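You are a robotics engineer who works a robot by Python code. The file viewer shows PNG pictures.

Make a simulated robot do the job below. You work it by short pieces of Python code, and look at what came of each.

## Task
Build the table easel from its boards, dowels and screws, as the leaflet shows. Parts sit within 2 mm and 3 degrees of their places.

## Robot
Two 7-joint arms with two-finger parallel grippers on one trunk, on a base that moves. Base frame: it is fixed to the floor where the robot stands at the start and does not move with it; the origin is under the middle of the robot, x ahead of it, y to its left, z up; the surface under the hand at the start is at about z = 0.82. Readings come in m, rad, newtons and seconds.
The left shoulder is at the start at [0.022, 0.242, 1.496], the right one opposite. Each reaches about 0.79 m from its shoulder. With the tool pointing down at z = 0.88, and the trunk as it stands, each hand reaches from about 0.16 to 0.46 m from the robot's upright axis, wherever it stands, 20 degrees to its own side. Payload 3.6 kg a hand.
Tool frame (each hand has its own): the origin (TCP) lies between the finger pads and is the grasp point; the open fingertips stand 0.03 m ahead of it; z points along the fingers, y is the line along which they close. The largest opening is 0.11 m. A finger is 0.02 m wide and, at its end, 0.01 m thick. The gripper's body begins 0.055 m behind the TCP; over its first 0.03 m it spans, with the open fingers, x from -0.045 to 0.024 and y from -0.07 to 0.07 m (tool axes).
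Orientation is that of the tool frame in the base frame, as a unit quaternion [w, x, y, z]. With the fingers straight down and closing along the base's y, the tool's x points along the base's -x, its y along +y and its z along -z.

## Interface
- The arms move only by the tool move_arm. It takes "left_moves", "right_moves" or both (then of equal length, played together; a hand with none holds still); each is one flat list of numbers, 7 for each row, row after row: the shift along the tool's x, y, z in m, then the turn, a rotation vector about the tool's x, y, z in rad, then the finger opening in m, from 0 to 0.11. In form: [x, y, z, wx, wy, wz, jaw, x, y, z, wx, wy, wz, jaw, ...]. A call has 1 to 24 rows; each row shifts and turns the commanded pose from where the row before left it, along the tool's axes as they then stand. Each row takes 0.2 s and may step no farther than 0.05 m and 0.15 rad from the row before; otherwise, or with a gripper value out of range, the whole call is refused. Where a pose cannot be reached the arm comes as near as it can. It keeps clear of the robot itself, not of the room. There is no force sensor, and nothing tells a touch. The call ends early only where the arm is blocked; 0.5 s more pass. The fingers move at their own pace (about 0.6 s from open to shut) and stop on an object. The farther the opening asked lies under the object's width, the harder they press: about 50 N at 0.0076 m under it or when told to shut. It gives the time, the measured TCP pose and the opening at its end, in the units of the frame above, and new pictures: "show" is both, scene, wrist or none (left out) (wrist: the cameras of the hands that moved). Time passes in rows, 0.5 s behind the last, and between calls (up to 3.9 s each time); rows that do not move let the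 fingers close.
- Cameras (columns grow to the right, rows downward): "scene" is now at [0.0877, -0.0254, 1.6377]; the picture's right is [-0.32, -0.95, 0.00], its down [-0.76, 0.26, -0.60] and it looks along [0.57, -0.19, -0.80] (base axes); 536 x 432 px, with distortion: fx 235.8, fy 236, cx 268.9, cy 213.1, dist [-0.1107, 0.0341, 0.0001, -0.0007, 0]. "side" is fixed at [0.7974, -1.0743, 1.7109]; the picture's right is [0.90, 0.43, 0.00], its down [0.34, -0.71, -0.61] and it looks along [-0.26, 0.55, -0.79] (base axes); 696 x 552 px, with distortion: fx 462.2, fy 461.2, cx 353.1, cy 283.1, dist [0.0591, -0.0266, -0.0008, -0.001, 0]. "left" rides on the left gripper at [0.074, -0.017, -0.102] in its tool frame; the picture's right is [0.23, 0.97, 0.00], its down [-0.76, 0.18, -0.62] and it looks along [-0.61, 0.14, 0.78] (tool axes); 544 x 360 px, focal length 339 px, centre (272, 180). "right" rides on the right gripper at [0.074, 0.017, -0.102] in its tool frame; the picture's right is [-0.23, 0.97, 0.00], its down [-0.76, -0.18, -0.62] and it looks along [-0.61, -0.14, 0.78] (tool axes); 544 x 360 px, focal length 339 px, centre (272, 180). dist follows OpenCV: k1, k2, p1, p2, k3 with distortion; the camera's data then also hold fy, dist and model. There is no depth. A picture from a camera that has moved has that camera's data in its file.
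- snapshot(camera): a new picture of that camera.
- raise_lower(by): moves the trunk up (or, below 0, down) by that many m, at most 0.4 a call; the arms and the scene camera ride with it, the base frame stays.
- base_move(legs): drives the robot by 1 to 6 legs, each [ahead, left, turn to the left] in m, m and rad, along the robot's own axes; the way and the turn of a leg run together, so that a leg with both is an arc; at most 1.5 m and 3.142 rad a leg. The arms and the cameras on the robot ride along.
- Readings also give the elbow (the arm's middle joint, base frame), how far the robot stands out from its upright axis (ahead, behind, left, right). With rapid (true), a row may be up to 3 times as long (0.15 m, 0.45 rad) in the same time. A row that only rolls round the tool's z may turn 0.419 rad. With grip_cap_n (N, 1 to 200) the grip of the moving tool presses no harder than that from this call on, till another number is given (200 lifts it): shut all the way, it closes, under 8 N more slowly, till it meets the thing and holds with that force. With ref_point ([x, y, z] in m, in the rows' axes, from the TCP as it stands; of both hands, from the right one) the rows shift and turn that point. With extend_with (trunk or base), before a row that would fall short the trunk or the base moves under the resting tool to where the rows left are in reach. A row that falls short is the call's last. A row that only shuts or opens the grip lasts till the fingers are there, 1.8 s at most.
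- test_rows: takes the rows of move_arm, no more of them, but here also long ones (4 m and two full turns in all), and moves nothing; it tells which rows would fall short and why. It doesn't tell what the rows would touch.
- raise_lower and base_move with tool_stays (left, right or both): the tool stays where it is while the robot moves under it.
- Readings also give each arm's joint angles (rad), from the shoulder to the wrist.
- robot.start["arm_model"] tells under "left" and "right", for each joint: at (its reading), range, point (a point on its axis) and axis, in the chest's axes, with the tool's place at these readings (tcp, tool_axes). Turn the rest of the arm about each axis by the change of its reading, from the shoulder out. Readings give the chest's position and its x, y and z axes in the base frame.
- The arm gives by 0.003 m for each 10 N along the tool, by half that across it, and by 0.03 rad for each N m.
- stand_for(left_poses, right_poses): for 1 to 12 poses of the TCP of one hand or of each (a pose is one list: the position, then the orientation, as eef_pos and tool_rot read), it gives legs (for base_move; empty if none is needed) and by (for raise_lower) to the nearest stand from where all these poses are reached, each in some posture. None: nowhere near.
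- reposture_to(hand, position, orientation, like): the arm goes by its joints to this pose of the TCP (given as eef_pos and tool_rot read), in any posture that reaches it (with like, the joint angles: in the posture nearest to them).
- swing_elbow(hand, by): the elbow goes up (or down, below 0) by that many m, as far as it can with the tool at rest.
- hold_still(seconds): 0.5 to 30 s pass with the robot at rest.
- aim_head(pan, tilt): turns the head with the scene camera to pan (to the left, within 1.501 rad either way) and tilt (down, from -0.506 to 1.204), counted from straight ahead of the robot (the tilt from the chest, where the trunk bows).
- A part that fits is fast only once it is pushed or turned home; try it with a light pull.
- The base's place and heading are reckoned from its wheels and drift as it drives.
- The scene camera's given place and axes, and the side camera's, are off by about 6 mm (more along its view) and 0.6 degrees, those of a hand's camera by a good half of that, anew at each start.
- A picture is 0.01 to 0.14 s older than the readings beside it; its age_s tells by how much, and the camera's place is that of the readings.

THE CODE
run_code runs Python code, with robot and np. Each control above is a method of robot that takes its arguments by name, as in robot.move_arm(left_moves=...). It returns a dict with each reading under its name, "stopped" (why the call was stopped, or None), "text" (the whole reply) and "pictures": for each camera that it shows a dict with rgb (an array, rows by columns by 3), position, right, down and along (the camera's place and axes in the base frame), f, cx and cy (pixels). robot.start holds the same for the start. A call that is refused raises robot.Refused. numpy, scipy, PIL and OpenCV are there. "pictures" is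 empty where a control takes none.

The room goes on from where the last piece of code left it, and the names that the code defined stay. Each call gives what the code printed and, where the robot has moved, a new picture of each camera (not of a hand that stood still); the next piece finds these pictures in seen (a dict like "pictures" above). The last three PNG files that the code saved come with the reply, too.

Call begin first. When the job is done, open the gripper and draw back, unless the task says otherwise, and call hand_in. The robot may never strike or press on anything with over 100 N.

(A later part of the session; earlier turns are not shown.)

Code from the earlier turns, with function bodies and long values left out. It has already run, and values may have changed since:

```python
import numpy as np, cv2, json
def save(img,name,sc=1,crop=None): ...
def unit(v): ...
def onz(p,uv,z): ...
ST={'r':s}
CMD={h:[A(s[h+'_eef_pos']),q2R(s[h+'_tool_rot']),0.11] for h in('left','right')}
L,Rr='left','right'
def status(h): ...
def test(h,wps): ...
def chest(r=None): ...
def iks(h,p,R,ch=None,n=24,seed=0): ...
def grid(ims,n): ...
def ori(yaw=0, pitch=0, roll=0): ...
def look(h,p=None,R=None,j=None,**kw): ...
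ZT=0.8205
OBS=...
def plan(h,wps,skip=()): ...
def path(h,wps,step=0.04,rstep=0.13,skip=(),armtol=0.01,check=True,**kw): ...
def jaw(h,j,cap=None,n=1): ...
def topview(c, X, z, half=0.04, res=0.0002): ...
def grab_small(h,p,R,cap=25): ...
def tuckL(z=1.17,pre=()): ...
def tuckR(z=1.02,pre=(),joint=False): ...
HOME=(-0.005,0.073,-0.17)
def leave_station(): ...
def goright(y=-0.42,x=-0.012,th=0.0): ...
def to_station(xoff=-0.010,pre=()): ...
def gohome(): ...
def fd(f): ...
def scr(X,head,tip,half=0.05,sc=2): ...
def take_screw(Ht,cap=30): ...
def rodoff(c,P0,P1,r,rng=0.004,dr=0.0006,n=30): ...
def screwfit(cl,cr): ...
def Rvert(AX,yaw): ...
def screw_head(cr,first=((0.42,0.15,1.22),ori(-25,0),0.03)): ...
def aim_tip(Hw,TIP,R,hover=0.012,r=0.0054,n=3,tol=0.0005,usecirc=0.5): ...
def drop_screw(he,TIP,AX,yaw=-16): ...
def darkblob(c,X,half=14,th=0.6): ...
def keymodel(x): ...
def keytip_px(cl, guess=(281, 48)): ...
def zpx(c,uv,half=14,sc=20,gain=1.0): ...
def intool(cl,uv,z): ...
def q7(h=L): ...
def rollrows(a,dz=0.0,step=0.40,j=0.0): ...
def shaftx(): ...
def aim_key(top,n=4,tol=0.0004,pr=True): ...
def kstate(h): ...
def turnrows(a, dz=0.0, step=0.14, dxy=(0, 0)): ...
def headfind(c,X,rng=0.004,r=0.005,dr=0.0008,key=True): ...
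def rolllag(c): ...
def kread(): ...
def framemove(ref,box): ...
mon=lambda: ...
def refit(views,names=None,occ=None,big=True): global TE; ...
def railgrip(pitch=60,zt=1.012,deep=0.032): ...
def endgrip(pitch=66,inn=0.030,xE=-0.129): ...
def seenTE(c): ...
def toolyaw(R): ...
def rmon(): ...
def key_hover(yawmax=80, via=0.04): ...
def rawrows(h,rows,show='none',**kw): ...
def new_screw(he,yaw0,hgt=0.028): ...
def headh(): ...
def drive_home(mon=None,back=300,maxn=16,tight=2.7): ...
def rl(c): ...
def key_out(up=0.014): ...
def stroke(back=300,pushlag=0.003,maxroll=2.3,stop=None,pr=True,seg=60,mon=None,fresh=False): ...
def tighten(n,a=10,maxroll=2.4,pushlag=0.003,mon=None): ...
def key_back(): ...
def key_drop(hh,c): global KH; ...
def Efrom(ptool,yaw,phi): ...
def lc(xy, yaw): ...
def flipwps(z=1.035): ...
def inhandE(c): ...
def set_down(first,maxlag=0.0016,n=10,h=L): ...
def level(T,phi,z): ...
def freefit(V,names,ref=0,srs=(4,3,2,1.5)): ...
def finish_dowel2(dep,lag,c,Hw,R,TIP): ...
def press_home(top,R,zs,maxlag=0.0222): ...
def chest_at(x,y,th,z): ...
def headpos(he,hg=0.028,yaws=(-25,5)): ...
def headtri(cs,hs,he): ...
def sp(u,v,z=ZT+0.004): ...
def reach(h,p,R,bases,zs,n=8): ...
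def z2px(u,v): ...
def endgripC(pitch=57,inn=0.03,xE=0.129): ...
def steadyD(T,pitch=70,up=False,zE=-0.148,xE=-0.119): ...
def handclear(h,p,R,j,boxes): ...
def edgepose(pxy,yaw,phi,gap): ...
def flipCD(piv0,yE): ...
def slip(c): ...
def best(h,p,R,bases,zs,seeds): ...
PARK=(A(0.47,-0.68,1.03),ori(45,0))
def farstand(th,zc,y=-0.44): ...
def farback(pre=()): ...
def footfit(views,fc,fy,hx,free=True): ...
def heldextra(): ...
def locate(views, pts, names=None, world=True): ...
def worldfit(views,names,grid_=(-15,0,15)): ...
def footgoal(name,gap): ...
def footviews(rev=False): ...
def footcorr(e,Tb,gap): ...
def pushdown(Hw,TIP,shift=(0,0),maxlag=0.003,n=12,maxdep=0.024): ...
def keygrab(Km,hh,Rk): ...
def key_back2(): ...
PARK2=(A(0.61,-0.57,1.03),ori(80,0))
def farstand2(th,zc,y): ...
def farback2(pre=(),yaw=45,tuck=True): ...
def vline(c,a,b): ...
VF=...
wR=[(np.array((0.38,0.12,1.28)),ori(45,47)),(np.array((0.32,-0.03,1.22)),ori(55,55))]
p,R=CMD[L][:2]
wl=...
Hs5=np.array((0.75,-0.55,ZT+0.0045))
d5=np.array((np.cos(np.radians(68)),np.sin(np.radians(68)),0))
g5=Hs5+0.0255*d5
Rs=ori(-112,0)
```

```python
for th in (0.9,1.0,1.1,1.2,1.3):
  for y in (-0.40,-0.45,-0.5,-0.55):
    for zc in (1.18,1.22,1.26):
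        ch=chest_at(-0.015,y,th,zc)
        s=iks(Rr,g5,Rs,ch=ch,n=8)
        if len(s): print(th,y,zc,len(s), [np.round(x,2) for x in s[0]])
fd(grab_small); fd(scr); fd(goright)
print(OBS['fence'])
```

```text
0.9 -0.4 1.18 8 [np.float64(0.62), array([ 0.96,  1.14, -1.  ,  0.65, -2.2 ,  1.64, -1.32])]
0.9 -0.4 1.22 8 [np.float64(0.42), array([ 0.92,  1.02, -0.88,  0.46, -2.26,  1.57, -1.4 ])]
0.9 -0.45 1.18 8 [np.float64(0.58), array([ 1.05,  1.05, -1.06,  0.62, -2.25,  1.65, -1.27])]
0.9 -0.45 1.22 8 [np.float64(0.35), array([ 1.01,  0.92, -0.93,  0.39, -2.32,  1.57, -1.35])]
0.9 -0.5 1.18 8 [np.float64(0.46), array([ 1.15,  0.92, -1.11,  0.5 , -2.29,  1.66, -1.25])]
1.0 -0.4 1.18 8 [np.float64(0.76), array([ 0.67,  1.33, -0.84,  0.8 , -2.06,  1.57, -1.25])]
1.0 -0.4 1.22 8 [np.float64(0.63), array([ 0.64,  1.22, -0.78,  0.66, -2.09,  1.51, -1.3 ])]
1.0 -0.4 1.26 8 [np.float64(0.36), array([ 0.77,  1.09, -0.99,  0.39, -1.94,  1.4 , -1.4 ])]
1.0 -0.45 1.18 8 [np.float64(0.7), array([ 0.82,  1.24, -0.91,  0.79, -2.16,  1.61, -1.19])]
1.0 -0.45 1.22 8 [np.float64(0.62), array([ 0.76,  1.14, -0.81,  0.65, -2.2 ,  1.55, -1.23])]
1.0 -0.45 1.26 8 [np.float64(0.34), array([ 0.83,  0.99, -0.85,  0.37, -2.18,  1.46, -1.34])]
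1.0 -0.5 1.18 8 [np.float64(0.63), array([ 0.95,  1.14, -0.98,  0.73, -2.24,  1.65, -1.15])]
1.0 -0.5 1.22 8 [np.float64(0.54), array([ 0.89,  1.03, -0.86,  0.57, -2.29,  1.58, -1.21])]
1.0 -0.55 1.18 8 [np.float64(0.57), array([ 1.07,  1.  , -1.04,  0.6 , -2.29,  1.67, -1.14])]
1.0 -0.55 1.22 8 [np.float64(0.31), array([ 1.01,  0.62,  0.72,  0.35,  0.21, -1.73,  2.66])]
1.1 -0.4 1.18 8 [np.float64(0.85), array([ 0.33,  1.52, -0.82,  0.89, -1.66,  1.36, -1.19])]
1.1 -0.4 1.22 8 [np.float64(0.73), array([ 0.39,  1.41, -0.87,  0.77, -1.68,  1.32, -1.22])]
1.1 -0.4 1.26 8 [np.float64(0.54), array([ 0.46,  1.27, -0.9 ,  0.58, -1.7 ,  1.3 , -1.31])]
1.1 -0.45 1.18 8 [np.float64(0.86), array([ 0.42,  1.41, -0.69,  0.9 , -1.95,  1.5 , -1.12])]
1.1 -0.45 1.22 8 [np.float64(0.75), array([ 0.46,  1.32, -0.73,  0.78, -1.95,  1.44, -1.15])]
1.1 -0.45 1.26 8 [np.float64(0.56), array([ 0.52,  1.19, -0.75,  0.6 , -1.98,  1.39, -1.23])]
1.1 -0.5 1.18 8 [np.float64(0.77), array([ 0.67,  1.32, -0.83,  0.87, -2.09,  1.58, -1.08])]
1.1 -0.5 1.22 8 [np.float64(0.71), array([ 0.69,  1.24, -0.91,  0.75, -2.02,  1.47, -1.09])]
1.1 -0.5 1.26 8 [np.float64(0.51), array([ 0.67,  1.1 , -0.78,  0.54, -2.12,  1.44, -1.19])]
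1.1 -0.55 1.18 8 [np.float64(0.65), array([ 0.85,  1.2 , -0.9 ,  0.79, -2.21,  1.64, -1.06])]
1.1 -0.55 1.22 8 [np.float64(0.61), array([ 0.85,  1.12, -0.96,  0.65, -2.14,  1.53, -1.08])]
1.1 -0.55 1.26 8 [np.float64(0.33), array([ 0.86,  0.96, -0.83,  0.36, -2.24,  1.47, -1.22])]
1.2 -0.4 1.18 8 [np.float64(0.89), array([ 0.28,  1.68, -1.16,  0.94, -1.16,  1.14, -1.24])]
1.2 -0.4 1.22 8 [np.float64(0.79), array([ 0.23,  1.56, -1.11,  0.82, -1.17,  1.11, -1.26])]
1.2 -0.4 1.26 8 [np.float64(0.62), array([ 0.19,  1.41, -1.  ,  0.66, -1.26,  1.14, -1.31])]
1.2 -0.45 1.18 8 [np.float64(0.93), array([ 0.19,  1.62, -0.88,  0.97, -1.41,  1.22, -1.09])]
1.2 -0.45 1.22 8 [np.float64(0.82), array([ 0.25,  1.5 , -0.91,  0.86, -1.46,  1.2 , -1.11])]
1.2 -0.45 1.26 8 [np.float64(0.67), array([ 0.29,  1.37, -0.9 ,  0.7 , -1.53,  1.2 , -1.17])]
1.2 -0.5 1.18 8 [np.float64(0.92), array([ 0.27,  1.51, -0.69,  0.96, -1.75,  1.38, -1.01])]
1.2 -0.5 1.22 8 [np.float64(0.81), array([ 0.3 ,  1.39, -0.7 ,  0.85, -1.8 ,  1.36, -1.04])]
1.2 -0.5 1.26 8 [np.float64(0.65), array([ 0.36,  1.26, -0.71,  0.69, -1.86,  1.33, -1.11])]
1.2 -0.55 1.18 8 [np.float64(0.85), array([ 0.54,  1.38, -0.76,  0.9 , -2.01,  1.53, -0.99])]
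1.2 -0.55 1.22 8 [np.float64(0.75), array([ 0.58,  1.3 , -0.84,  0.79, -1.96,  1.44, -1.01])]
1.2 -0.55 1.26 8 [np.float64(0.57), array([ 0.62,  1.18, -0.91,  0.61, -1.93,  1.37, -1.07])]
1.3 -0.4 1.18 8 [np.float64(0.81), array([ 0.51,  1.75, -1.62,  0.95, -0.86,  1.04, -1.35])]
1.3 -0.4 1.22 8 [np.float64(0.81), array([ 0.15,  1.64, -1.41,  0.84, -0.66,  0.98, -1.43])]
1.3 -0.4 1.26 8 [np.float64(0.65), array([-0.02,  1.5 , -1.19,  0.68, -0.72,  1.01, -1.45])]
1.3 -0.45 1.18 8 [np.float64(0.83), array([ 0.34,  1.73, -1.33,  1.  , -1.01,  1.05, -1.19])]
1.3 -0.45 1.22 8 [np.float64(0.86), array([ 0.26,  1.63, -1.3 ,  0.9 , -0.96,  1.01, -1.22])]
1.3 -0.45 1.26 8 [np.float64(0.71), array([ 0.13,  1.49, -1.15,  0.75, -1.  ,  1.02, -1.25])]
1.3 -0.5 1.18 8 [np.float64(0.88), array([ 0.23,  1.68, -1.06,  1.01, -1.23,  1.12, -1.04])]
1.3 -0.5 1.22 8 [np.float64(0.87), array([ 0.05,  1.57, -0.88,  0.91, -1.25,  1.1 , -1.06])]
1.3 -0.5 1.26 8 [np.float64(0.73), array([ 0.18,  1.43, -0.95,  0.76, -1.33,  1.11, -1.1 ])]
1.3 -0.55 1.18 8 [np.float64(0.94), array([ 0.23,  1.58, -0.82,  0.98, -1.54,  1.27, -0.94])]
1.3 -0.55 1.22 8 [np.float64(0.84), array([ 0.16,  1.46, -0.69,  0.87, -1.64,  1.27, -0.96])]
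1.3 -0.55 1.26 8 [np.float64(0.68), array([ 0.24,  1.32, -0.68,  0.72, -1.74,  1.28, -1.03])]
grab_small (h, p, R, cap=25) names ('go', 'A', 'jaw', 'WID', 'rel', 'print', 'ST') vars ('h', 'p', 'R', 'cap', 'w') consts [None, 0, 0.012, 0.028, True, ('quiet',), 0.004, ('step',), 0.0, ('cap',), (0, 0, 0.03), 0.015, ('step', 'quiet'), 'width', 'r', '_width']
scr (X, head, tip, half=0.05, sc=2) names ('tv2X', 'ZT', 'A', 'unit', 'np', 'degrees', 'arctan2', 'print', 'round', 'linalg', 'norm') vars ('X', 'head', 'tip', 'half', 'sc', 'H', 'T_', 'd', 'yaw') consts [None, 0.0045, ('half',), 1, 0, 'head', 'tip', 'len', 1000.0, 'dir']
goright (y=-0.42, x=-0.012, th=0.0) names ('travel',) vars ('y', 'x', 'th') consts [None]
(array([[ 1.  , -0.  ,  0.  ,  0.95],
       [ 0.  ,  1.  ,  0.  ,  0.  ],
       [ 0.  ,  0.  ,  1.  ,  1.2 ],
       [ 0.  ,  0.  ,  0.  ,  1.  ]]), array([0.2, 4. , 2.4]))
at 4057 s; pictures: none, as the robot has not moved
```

```python
farstand2(1.1,1.22,-0.45)
status(Rr)
print(ST['r']['robot x, y, heading'])
wv=[(np.array((0.65,-0.57,1.0)),ori(30,0)),(np.array((0.68,-0.56,0.97)),ori(-30,0)),(np.array((0.70,-0.55,0.95)),ori(-80,0)),(np.array((0.71,-0.54,0.94)),ori(-112,0))]
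print(plan(Rr,wv))
```

```text
base [-0.0107 -0.4327  0.0079] L [ 0.3281 -0.2162  1.259 ] R [ 0.3129 -0.7961  1.0203]
base [-0.0141 -0.4358  0.6079] L [ 0.1448 -0.0607  1.2588] R [ 0.4719 -0.6767  1.0302]
base [-0.0146 -0.4353  1.1029] L [-0.0555 -0.0313  1.259 ] R [ 0.6116 -0.5664  1.0301]
chest [ 0.0068 -0.3963  1.2194] [ 0.4461  0.8869 -0.1199] L [-0.0525 -0.0289  1.0693] R [ 0.6092 -0.5673  1.0304]
right t 4077.8 p [ 0.6092 -0.5673  1.0304] err mm [0. 0. 0.] rot deg [0. 0. 0.] w 0.1101 q [ 0.49  2.38 -1.26  1.94  2.5  -0.9  -0.66]
left t 4077.8 p [-0.0525 -0.0289  1.0693] err mm [0. 0. 0.] rot deg [0. 0. 0.] w 0.075 q [ 2.    1.05 -1.73  2.48  2.14 -1.8   1.98]
right t 4077.8 p [ 0.6092 -0.5673  1.0304] err mm [0. 0. 0.] rot deg [0. 0. 0.] w 0.1101 q [ 0.49  2.38 -1.26  1.94  2.5  -0.9  -0.66]
[-0.0146 -0.4353  1.1029]
hand {} arm {} q [-0.12  2.06 -0.94  1.44  2.84 -0.81  2.4 ] True | every row is in reach
None
at 4078 s; pictures: scene, right, left, side
```

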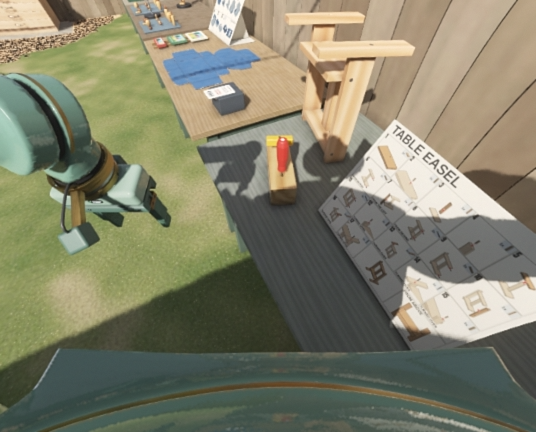

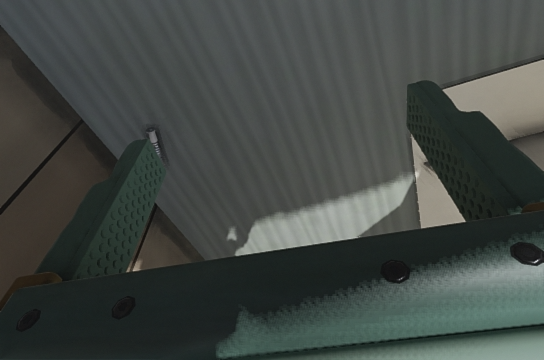

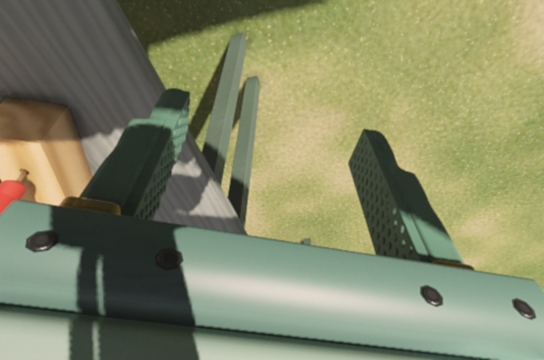

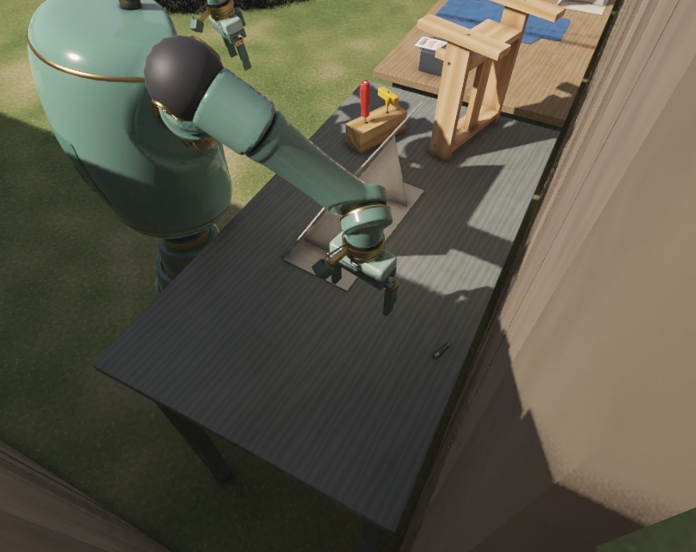

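```python
print([j['range'] for j in robot.start['arm_model']['right']['joints']] if 'joints' in robot.start['arm_model']['right'] else robot.start['arm_model']['right'].keys())
print(plan(Rr,wv+[(g5+np.array((0,0,0.04)),Rs),(g5,Rs)]))
c=look(Rr,np.array((0.65,-0.57,1.0)),ori(30,0))
save(c['rgb'],'a.png',2)
```

```text
dict_keys(['at', 'range', 'point', 'axis', 'slides', 'tcp', 'tool_axes'])
hand {'table': 0.001, 'fence': 0.012} arm {'fence': 0.04} q [-0.97  1.73  0.09  0.97  2.62 -1.    2.52] True | every row is in reach
None
at 4080 s; pictures: scene, right, side, a.png
```

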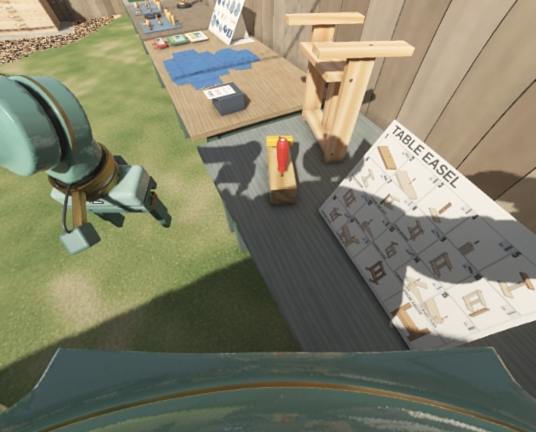

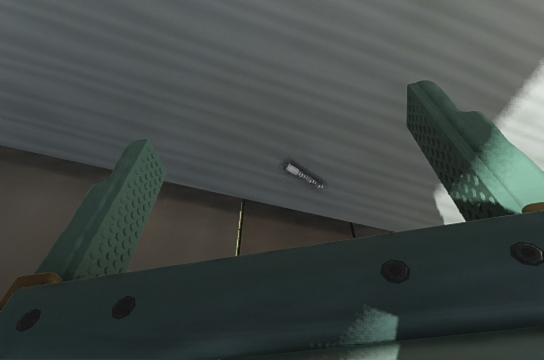

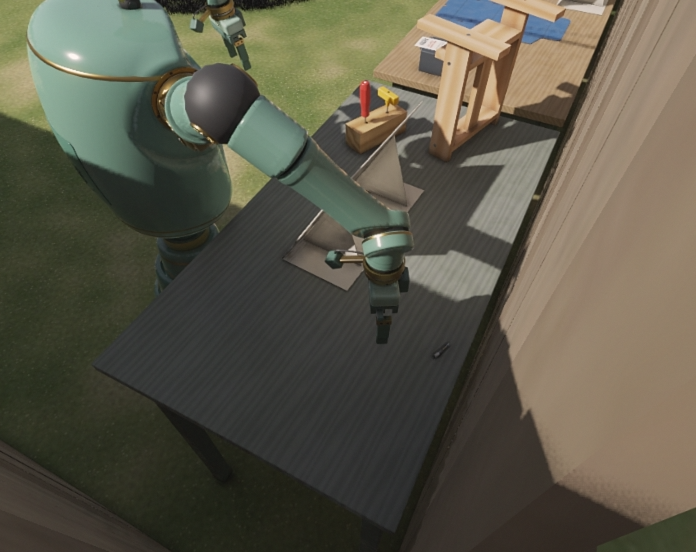

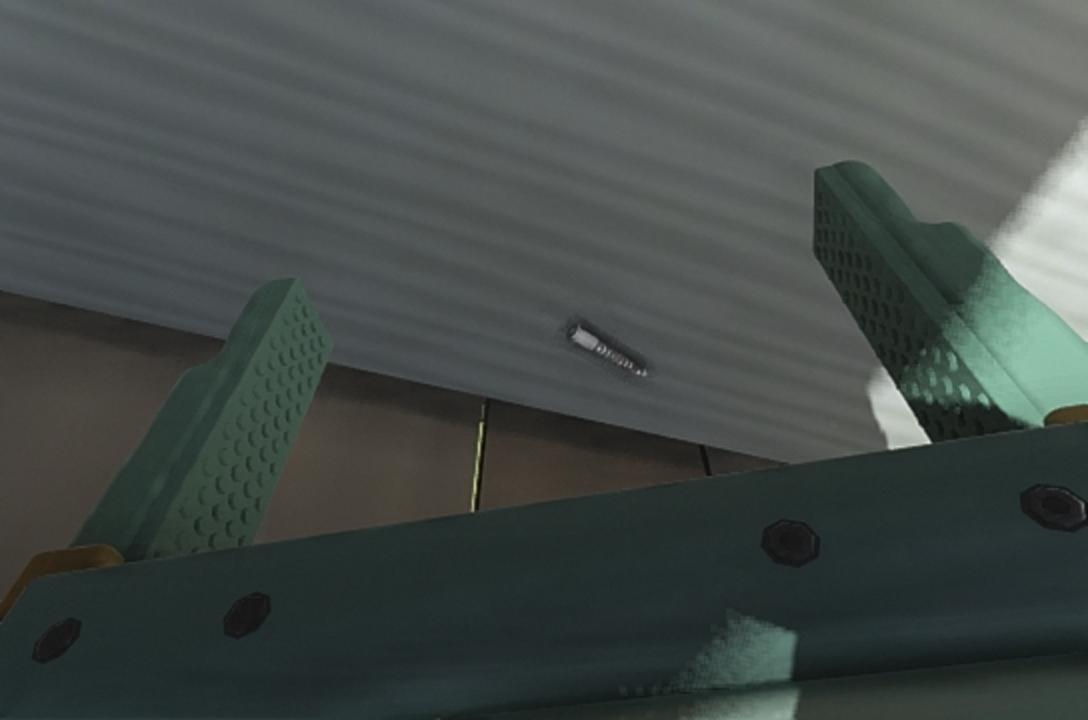

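```python
c1=c
print(onz(c1,(286,164),ZT+0.0045), onz(c1,(324,187),ZT+0.0045), 'edge',onz(c1,(243,199),ZT),onz(c1,(50,155),ZT),onz(c1,(352,222),ZT))
c2=look(Rr,np.array((0.67,-0.64,1.0)),ori(35,10))
c3=look(Rr,np.array((0.67,-0.50,1.0)),ori(0,10))
save(grid([c2['rgb'],c3['rgb']],1),'a.png',2)
```

```text
[ 0.7662 -0.5219  0.825 ] [ 0.7828 -0.474   0.825 ] edge [ 0.8288 -0.551   0.8205] [ 0.8287 -0.7499  0.8205] [ 0.826  -0.4202  0.8205]
at 4083 s; pictures: scene, right, side, a.png
```

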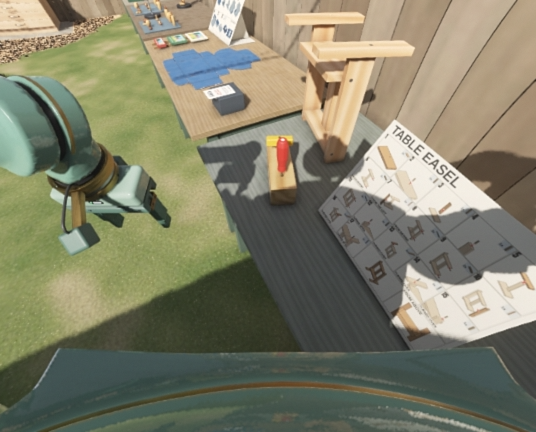

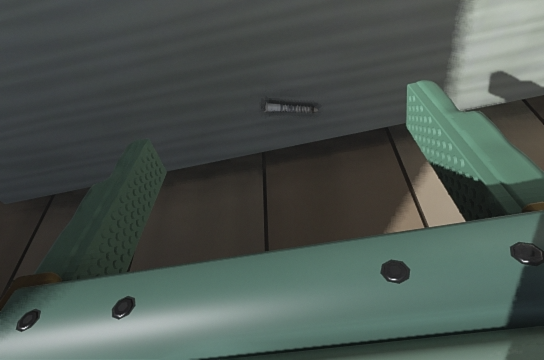

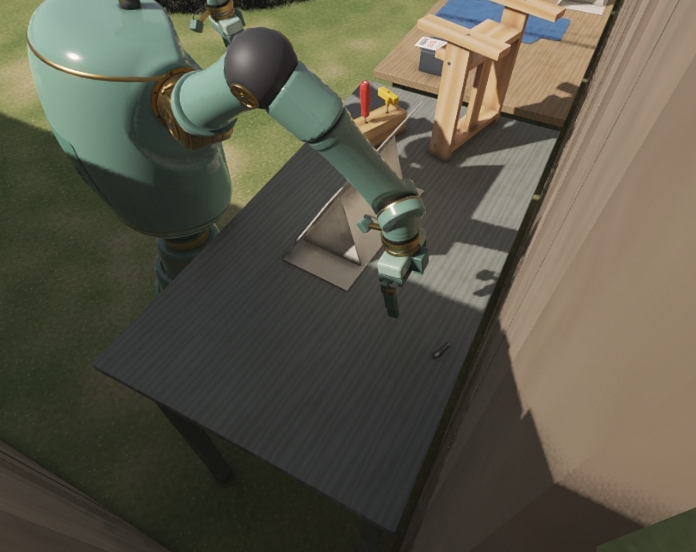

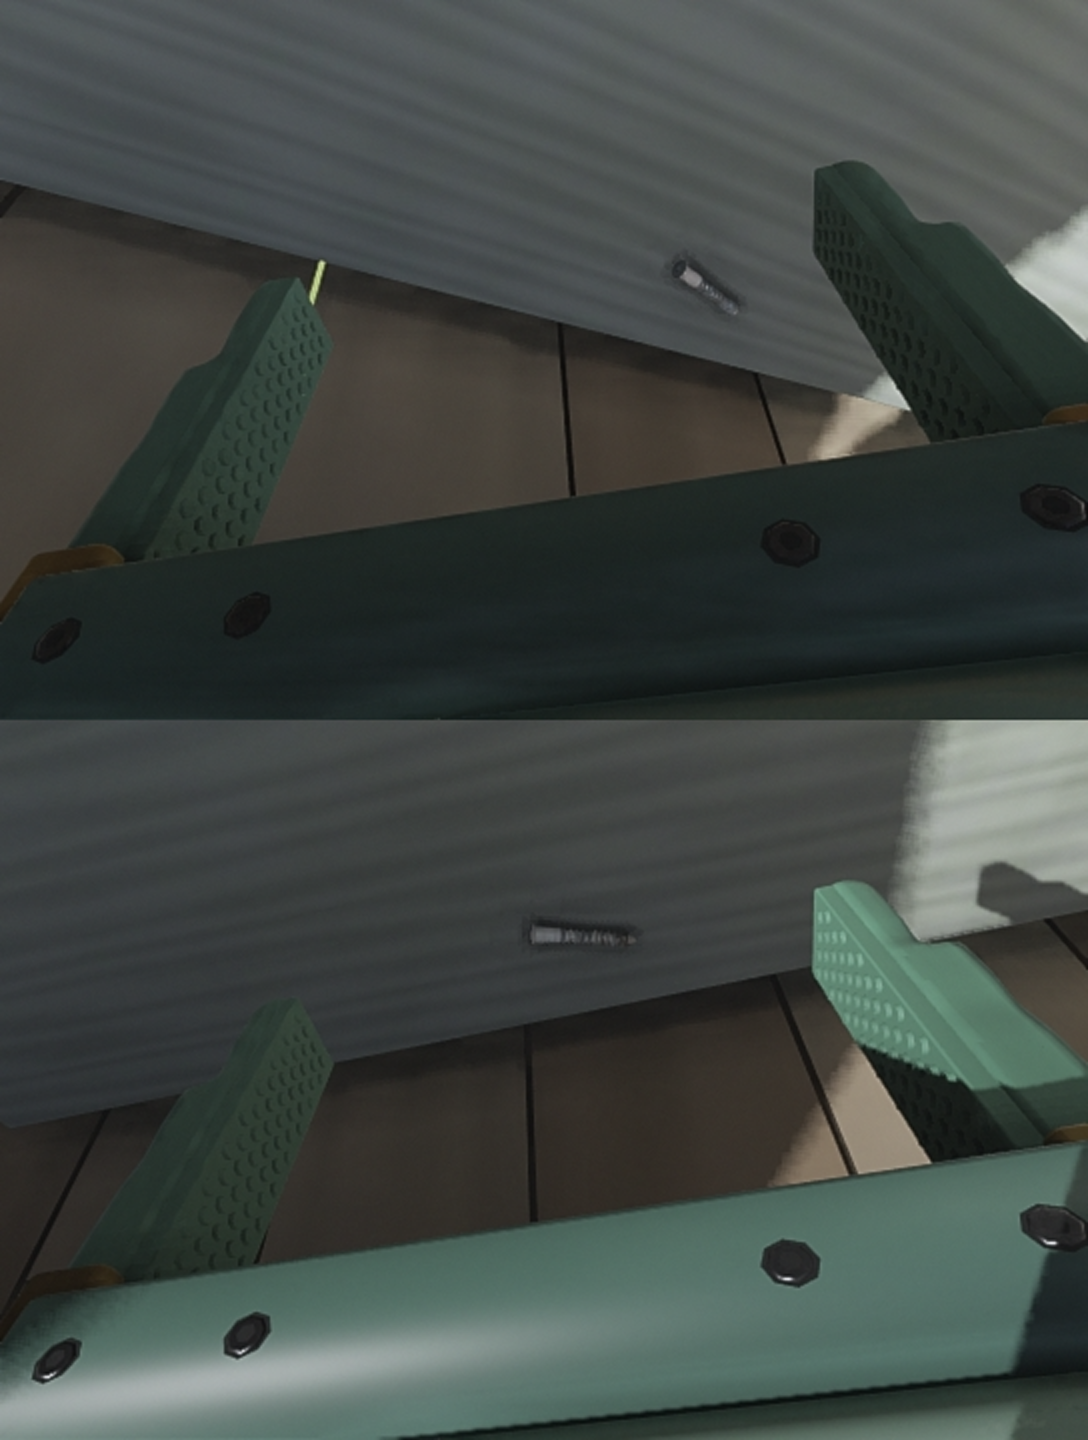

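```python
def hline(c,pts):
    o=c['position']; ds=[]
    for uv in pts:
        X=onz(c,uv,0.7); dd=(X-o)[:2]; ds.append(dd/np.linalg.norm(dd))
    print(np.round([np.degrees(np.arctan2(x[1],x[0])) for x in ds],2),end=' ')
    return o[:2],unit(np.mean(ds,0))
def inter(ls):
    Am=np.zeros((2,2)); b=np.zeros(2)
    for o,dd in ls:
        P=np.eye(2)-np.outer(dd,dd); Am+=P; b+=P@o
    return np.linalg.solve(Am,b)
print(inter([hline(c1,[(243,199),(238,255)]),hline(c2,[(280,162),(286,247)]),hline(c3,[(263.5,153),(267.5,249)])]))
print(inter([hline(c1,[(352,222),(354,237)]),hline(c2,[(378,187),(392,231)]),hline(c3,[(388,129),(426,226)])]))
print(onz(c2,(340,134),ZT+0.0045),onz(c2,(369,156),ZT+0.0045),onz(c3,(266,107),ZT+0.0045),onz(c3,(318,110),ZT+0.0045))
print(onz(c3,(263.5,153),ZT),onz(c2,(280,162),ZT))
```

```text
[9.51 9.7 ] [26.13 26.07] [-12.71 -12.48] [ 0.8602 -0.5458]
[34.98 34.63] [46.05 46.01] [16.94 16.71] [ 0.8581 -0.3998]
[ 0.7678 -0.5216  0.825 ] [ 0.7839 -0.4756  0.825 ] [ 0.7678 -0.5222  0.825 ] [ 0.7833 -0.4755  0.825 ]
[ 0.8288 -0.5396  0.8205] [ 0.8296 -0.561   0.8205]
at 4083 s; pictures: none, as the robot has not moved
```

```python
FENCE0=OBS['fence']
Tf=FENCE0[0].copy(); Tf[0,3]=0.959; OBS['fence']=(Tf,FENCE0[1])
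Hs5=np.array((0.7673,-0.522,ZT+0.0045)); d5=unit(np.array((0.7833-0.7673,-0.475+0.522,0))); print(np.degrees(np.arctan2(d5[1],d5[0])))
Rs=ori(-109,0)
g5=Hs5+0.0255*d5; g5[2]=ZT+0.0308
jaw(Rr,0.04)
wv=[(np.array((0.69,-0.51,0.97)),ori(-40,0)),(np.array((0.71,-0.51,0.95)),ori(-80,0)),(np.array((0.73,-0.50,0.93)),Rs),(np.array((0.755,-0.495,0.895)),Rs)]
plan(Rr,wv+[(g5+np.array((0,0,0.04)),Rs),(g5,Rs)])
path(Rr,wv)
c=look(Rr)
save(topview(c,g5,ZT+0.0045,half=0.05),'a.png',2)
sd=robot.snapshot(camera='side')['pictures']['side']; save(sd['rgb'],'b.png',3,crop=(340,180,560,400))
```

```text
71.20011484134734
hand {'table': 0.001, 'fence': 0.009} arm {'fence': 0.034} q [-1.13  1.86  0.09  0.91  2.84 -0.97  2.4 ] False | every row is in reach
right t 4088.3 p [ 0.7573 -0.4939  0.8956] err mm [2.2961 1.1025 0.6   ] rot deg [-0.   -0.   -0.04] w 0.0397 q [-0.26  1.73 -0.38  1.13  2.43 -1.14  2.7 ]
at 4089 s; pictures: scene, right, side, a.png, b.png
```

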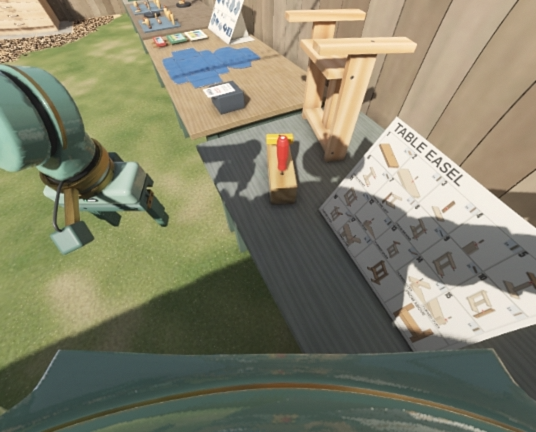

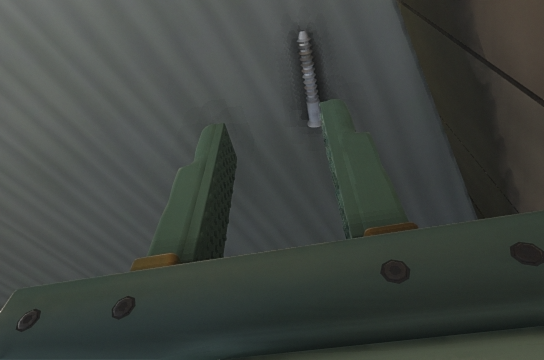

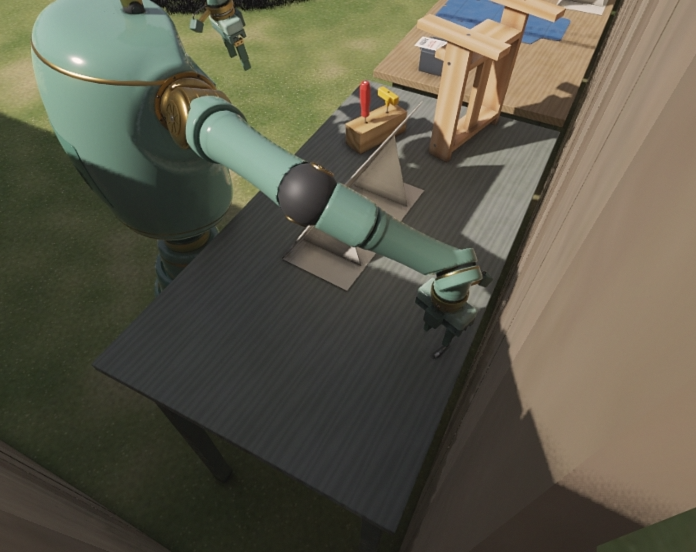

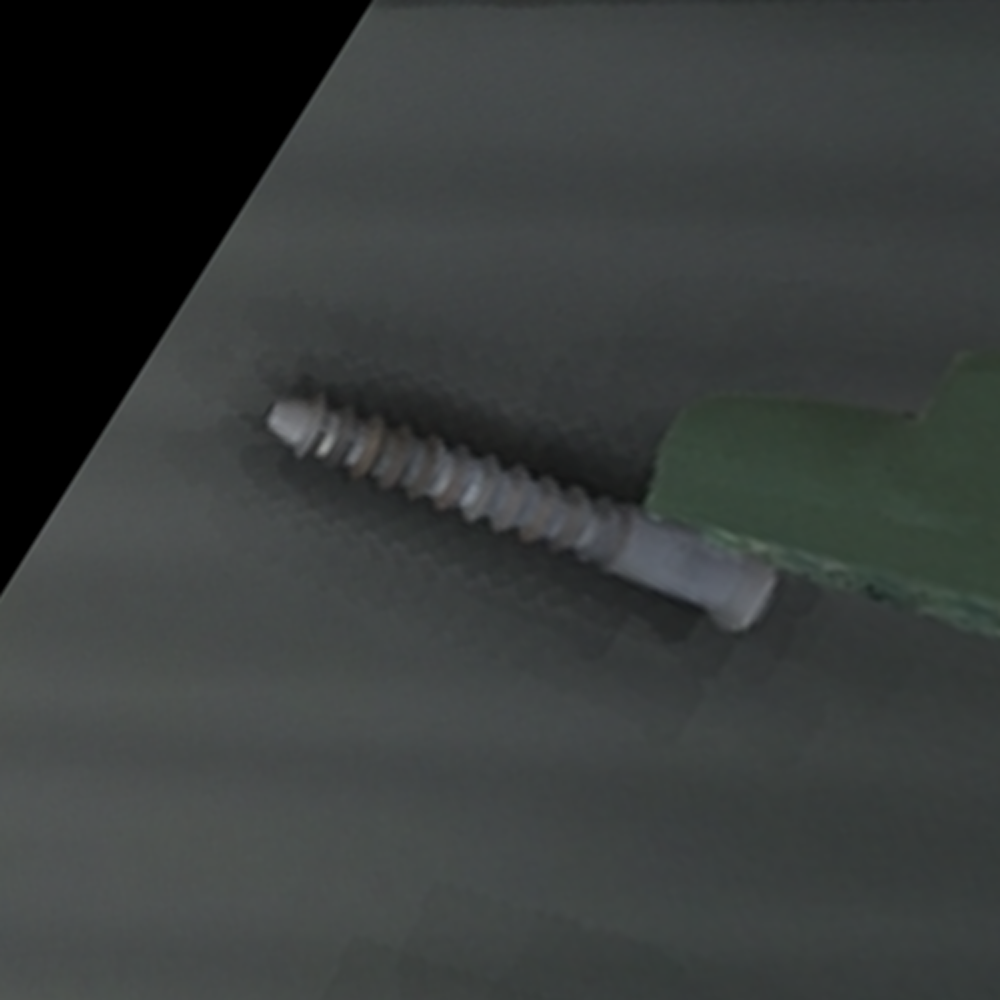

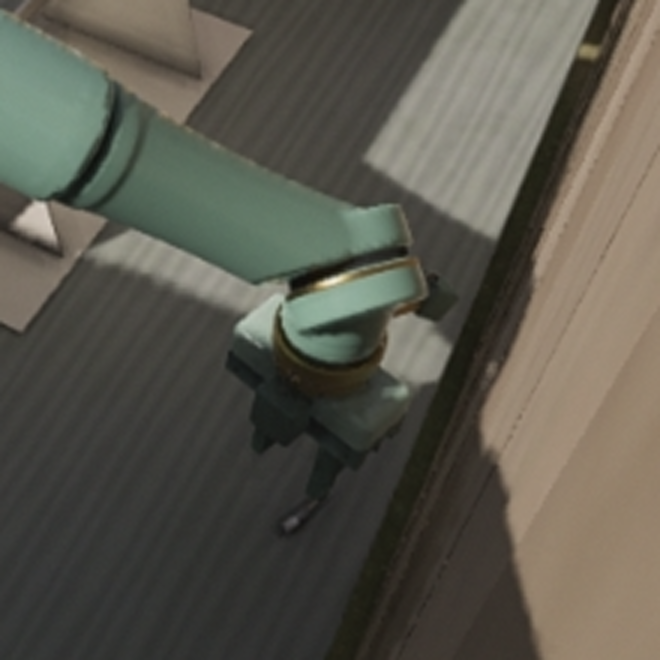

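```python
print(robot.start['arm_model']['right']['range'])
H,d,ydir=scr(g5,(760,597),(268,417))
g=H+0.0255*d; g[2]=ZT+0.0308
Rs=ori(ydir-180,0)
print(g,ydir)
plan(Rr,[(g+np.array((0,0,0.035)),Rs),(g,Rs)])
print(test(Rr,[(g+np.array((0,0,0.035)),Rs),(g,Rs)]))
```

```text
[[-1.15192, 2.96706], [-0.40143, 2.56563], [-2.56563, 2.56563], [0.03491, 2.51327], [-2.86234, 2.86234], [-2.86234, 2.86234], [-3.00197, 3.00197]]
head [ 0.7658 -0.5239  0.825 ] tip [ 0.7838 -0.4747  0.825 ] len 52.4 dir 69.9
[ 0.7746 -0.4999  0.8513] 69.90476880809518
hand {'table': 0.001, 'fence': 0.008} arm {'fence': 0.034} q [-1.13  1.82  0.17  0.89  2.78 -1.03  2.45] True | every row is in reach
every row is in reach
at 4089 s; pictures: scene, side
```

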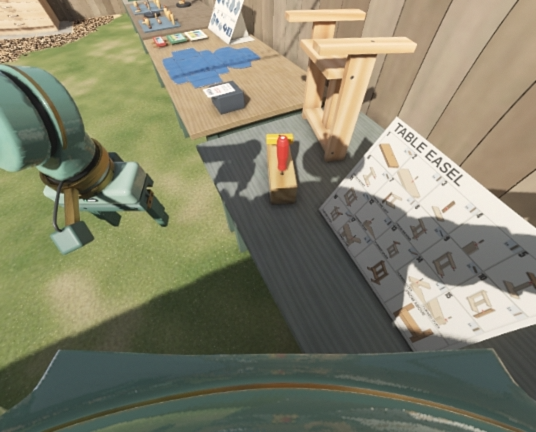

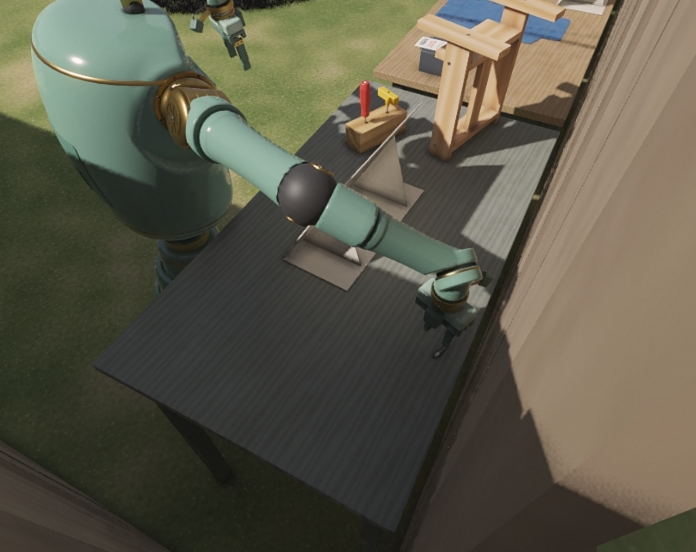

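```python
g=np.array((0.7750,-0.4988,ZT+0.0308))
path(Rr,[(g+np.array((-0.008,0,0.03)),Rs)],step=0.008)
path(Rr,[(g+np.array((-0.002,0,0.02)),Rs)],step=0.003,skip=('table',))
c=look(Rr); print(c['P'])
save(topview(c,g5,ZT+0.0045,half=0.05),'a.png',2)
sd=robot.snapshot(camera='side')['pictures']['side']; save(sd['rgb'],'b.png',3,crop=(340,180,560,400))
```

```text
right t 4089.8 p [ 0.7693 -0.4986  0.882 ] err mm [2.3302 0.1748 0.7   ] rot deg [0.2  0.12 0.  ] w 0.0397 q [-0.43  1.66 -0.12  1.03  2.38 -1.23  2.72]
right t 4090.8 p [ 0.7741 -0.4971  0.8711] err mm [ 1.1056  1.6866 -0.2   ] rot deg [0.08 0.31 0.  ] w 0.0397 q [-0.8   1.71  0.12  0.97  2.5  -1.17  2.63]
[ 0.7746 -0.4971  0.8712]
at 4091 s; pictures: scene, right, side, a.png, b.png
```

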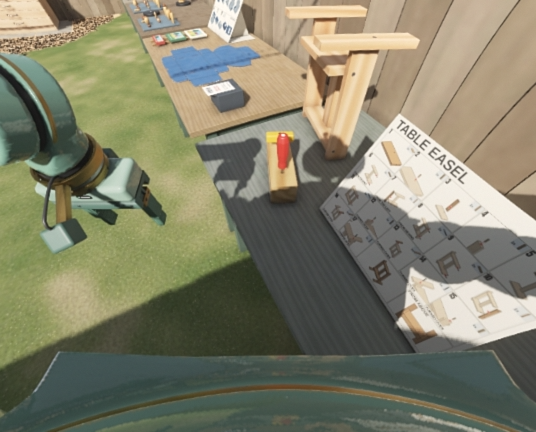

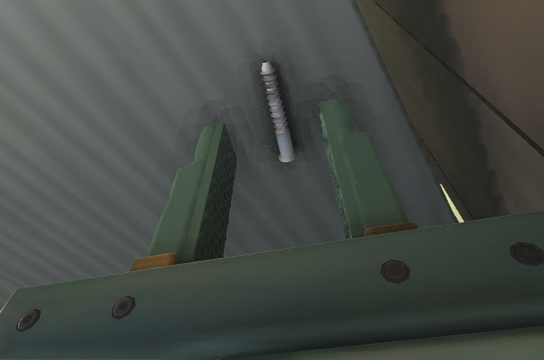

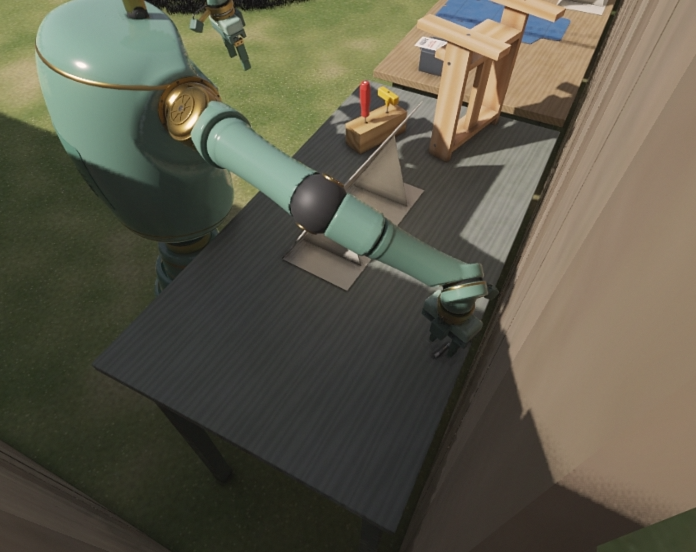

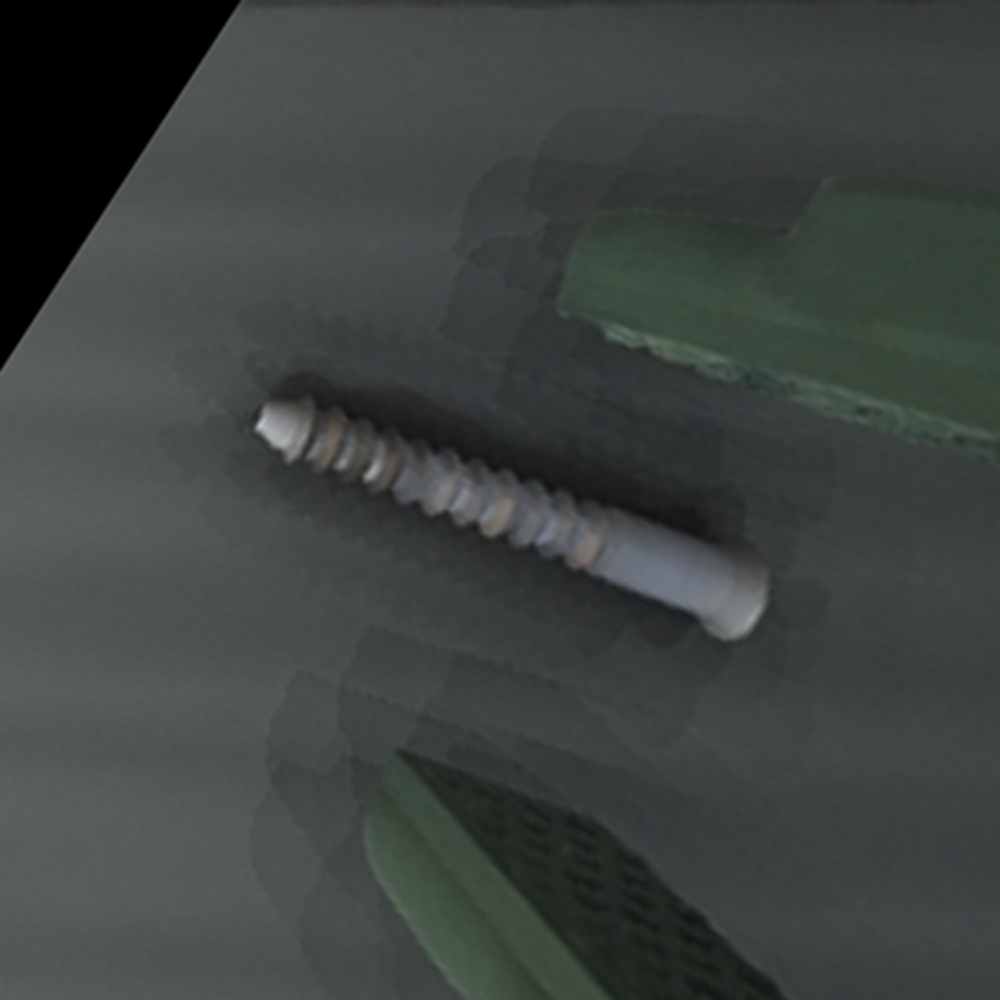

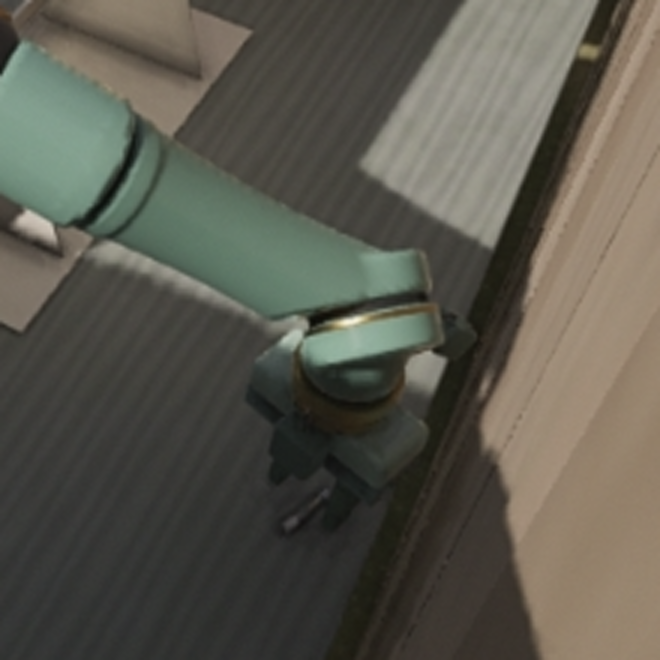

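```python
grab_small(Rr,g-np.array((0.0015,0.0012,0)),Rs)
c=look(Rr); save(c['rgb'],'a.png',2)
```

```text
right t 4093.1 p [ 0.7763 -0.5005  0.851 ] err mm [ 2.8333 -0.479  -0.3   ] rot deg [0.04 0.16 0.  ] w 0.0276 q [-1.05  1.77  0.22  0.91  2.64 -1.08  2.52]
width 0.0056 0.0056
at 4096 s; pictures: scene, right, side, a.png
```

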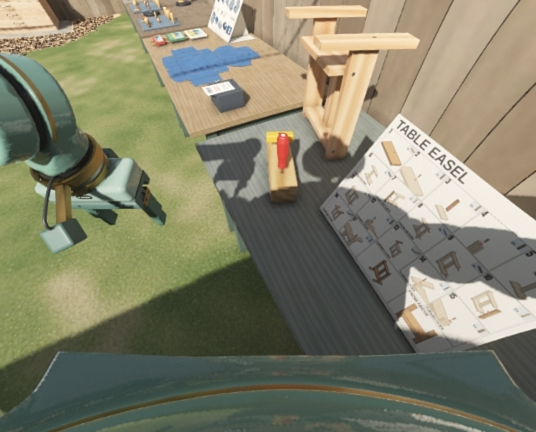

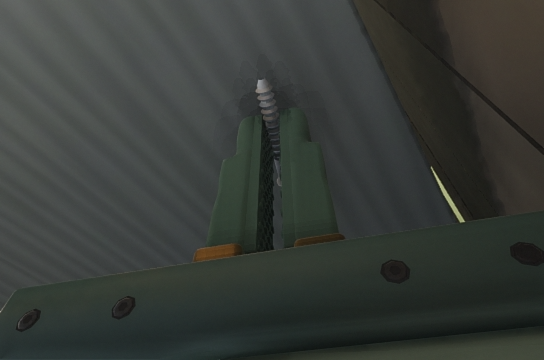

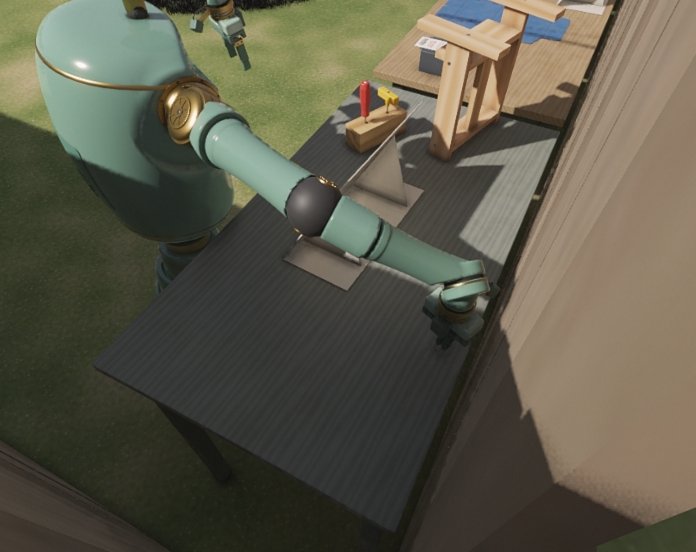

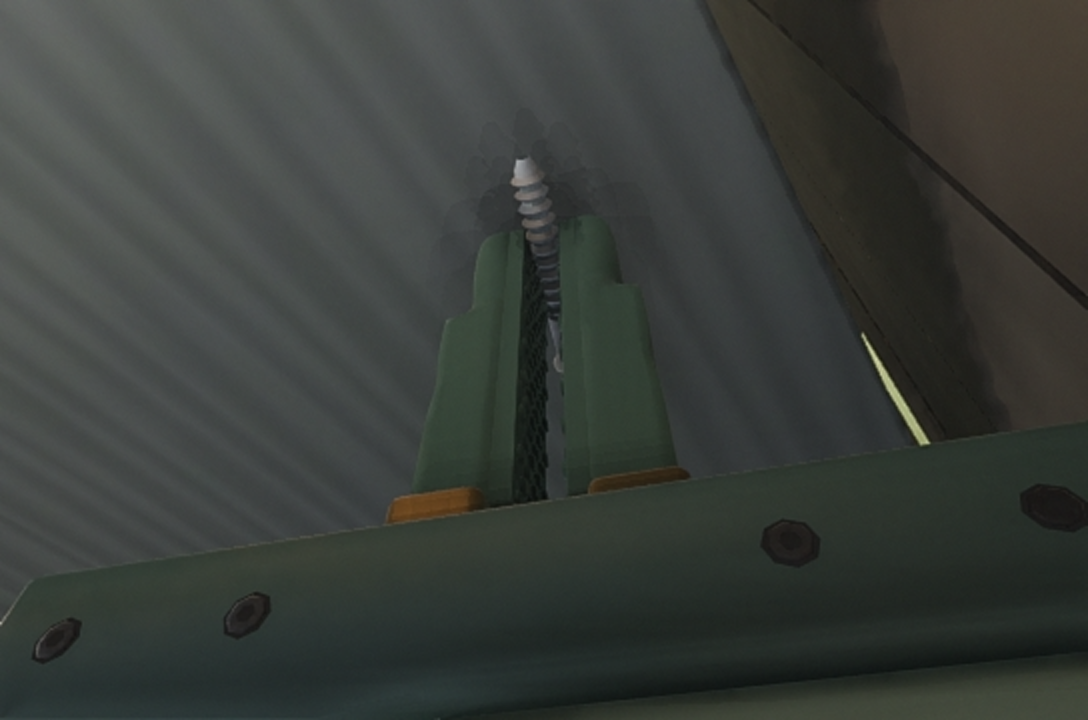

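```python
pre=[(np.array((0.75,-0.50,0.90)),Rs),(np.array((0.72,-0.505,0.94)),Rs),(np.array((0.70,-0.52,0.97)),ori(-70,0)),(np.array((0.68,-0.55,1.0)),ori(-20,0)),(np.array((0.65,-0.57,1.02)),ori(30,0))]
plan(Rr,pre+[PARK2])
path(Rr,pre[:1],step=0.01)
path(Rr,pre[1:])
OBS['fence']=FENCE0
print(chest())
```

```text
hand {'fence': 0.021} arm {'fence': 0.047} q [ 1.13  2.31 -1.35  1.95  2.27 -1.47 -0.23] True | every row is in reach
right t 4097.9 p [ 0.7511 -0.4978  0.9   ] err mm [1.148  2.1668 0.    ] rot deg [-0.02  0.26  0.  ] w 0.0056 q [-0.61  1.7  -0.08  1.09  2.41 -1.11  2.71]
right t 4102.8 p [ 0.6513 -0.5697  1.0207] err mm [1.2513 0.3229 0.7   ] rot deg [-0.  -0.  -0.2] w 0.0056 q [ 0.74  2.16 -1.32  1.74  2.32 -1.14  0.41]
(array([ 0.0047, -0.4011,  1.2411]), array([[ 0.4469, -0.8934,  0.0468],
       [ 0.8885,  0.4494,  0.0925],
       [-0.1037,  0.0002,  0.9946]]))
at 4103 s; pictures: scene, right, side
```

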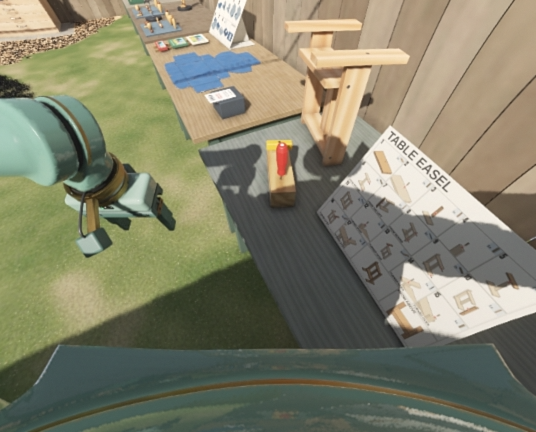

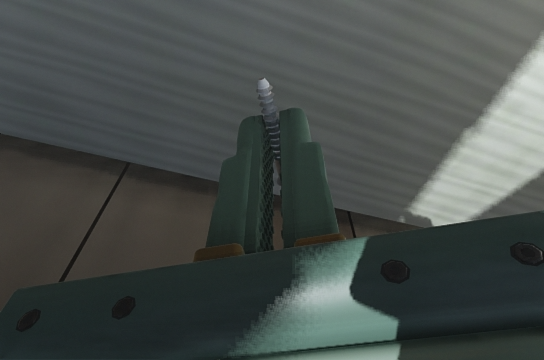

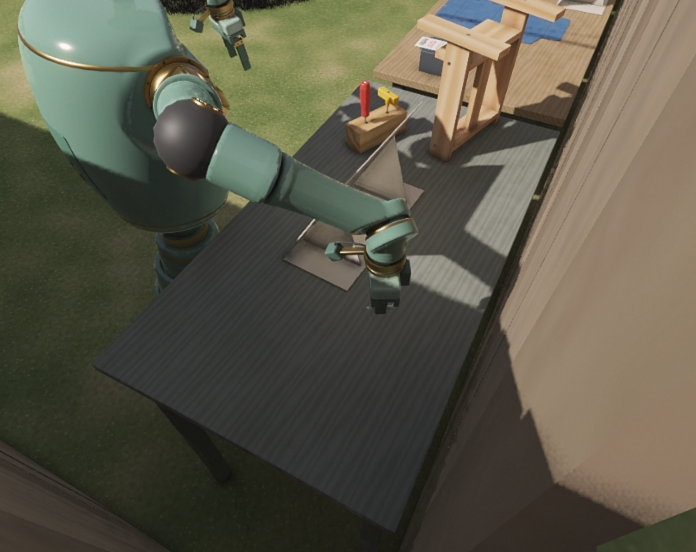

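```python
farback2()
status(L); status(Rr)
```

```text
chest [-0.0073 -0.4284  1.4092] [ 0.4492  0.8932 -0.0214] L [-0.053  -0.0313  1.2474] R [ 0.6107 -0.5698  1.0287]
base [-0.0122 -0.436   0.6049] L [ 0.1463 -0.0613  1.2465] R [ 0.6112 -0.5689  1.0297]
base [-0.0121 -0.4357  0.0119] L [ 0.328  -0.2135  1.2472] R [ 0.4708 -0.6741  1.0306]
left t 4121.1 p [ 0.3275 -0.2136  1.2474] err mm [-0.524 -0.124  0.2  ] rot deg [0. 0. 0.] w 0.075 q [ 1.81  1.01 -1.74  2.35  2.04 -1.76  1.89]
right t 4121.1 p [ 0.3112 -0.792   1.0201] err mm [-0.8991 -0.1489  0.1   ] rot deg [ 0.06 -0.18 -0.21] w 0.0056 q [ 0.97  1.29 -1.6   2.04  1.37 -1.24  1.24]
at 4121 s; pictures: scene, right, left, side
```

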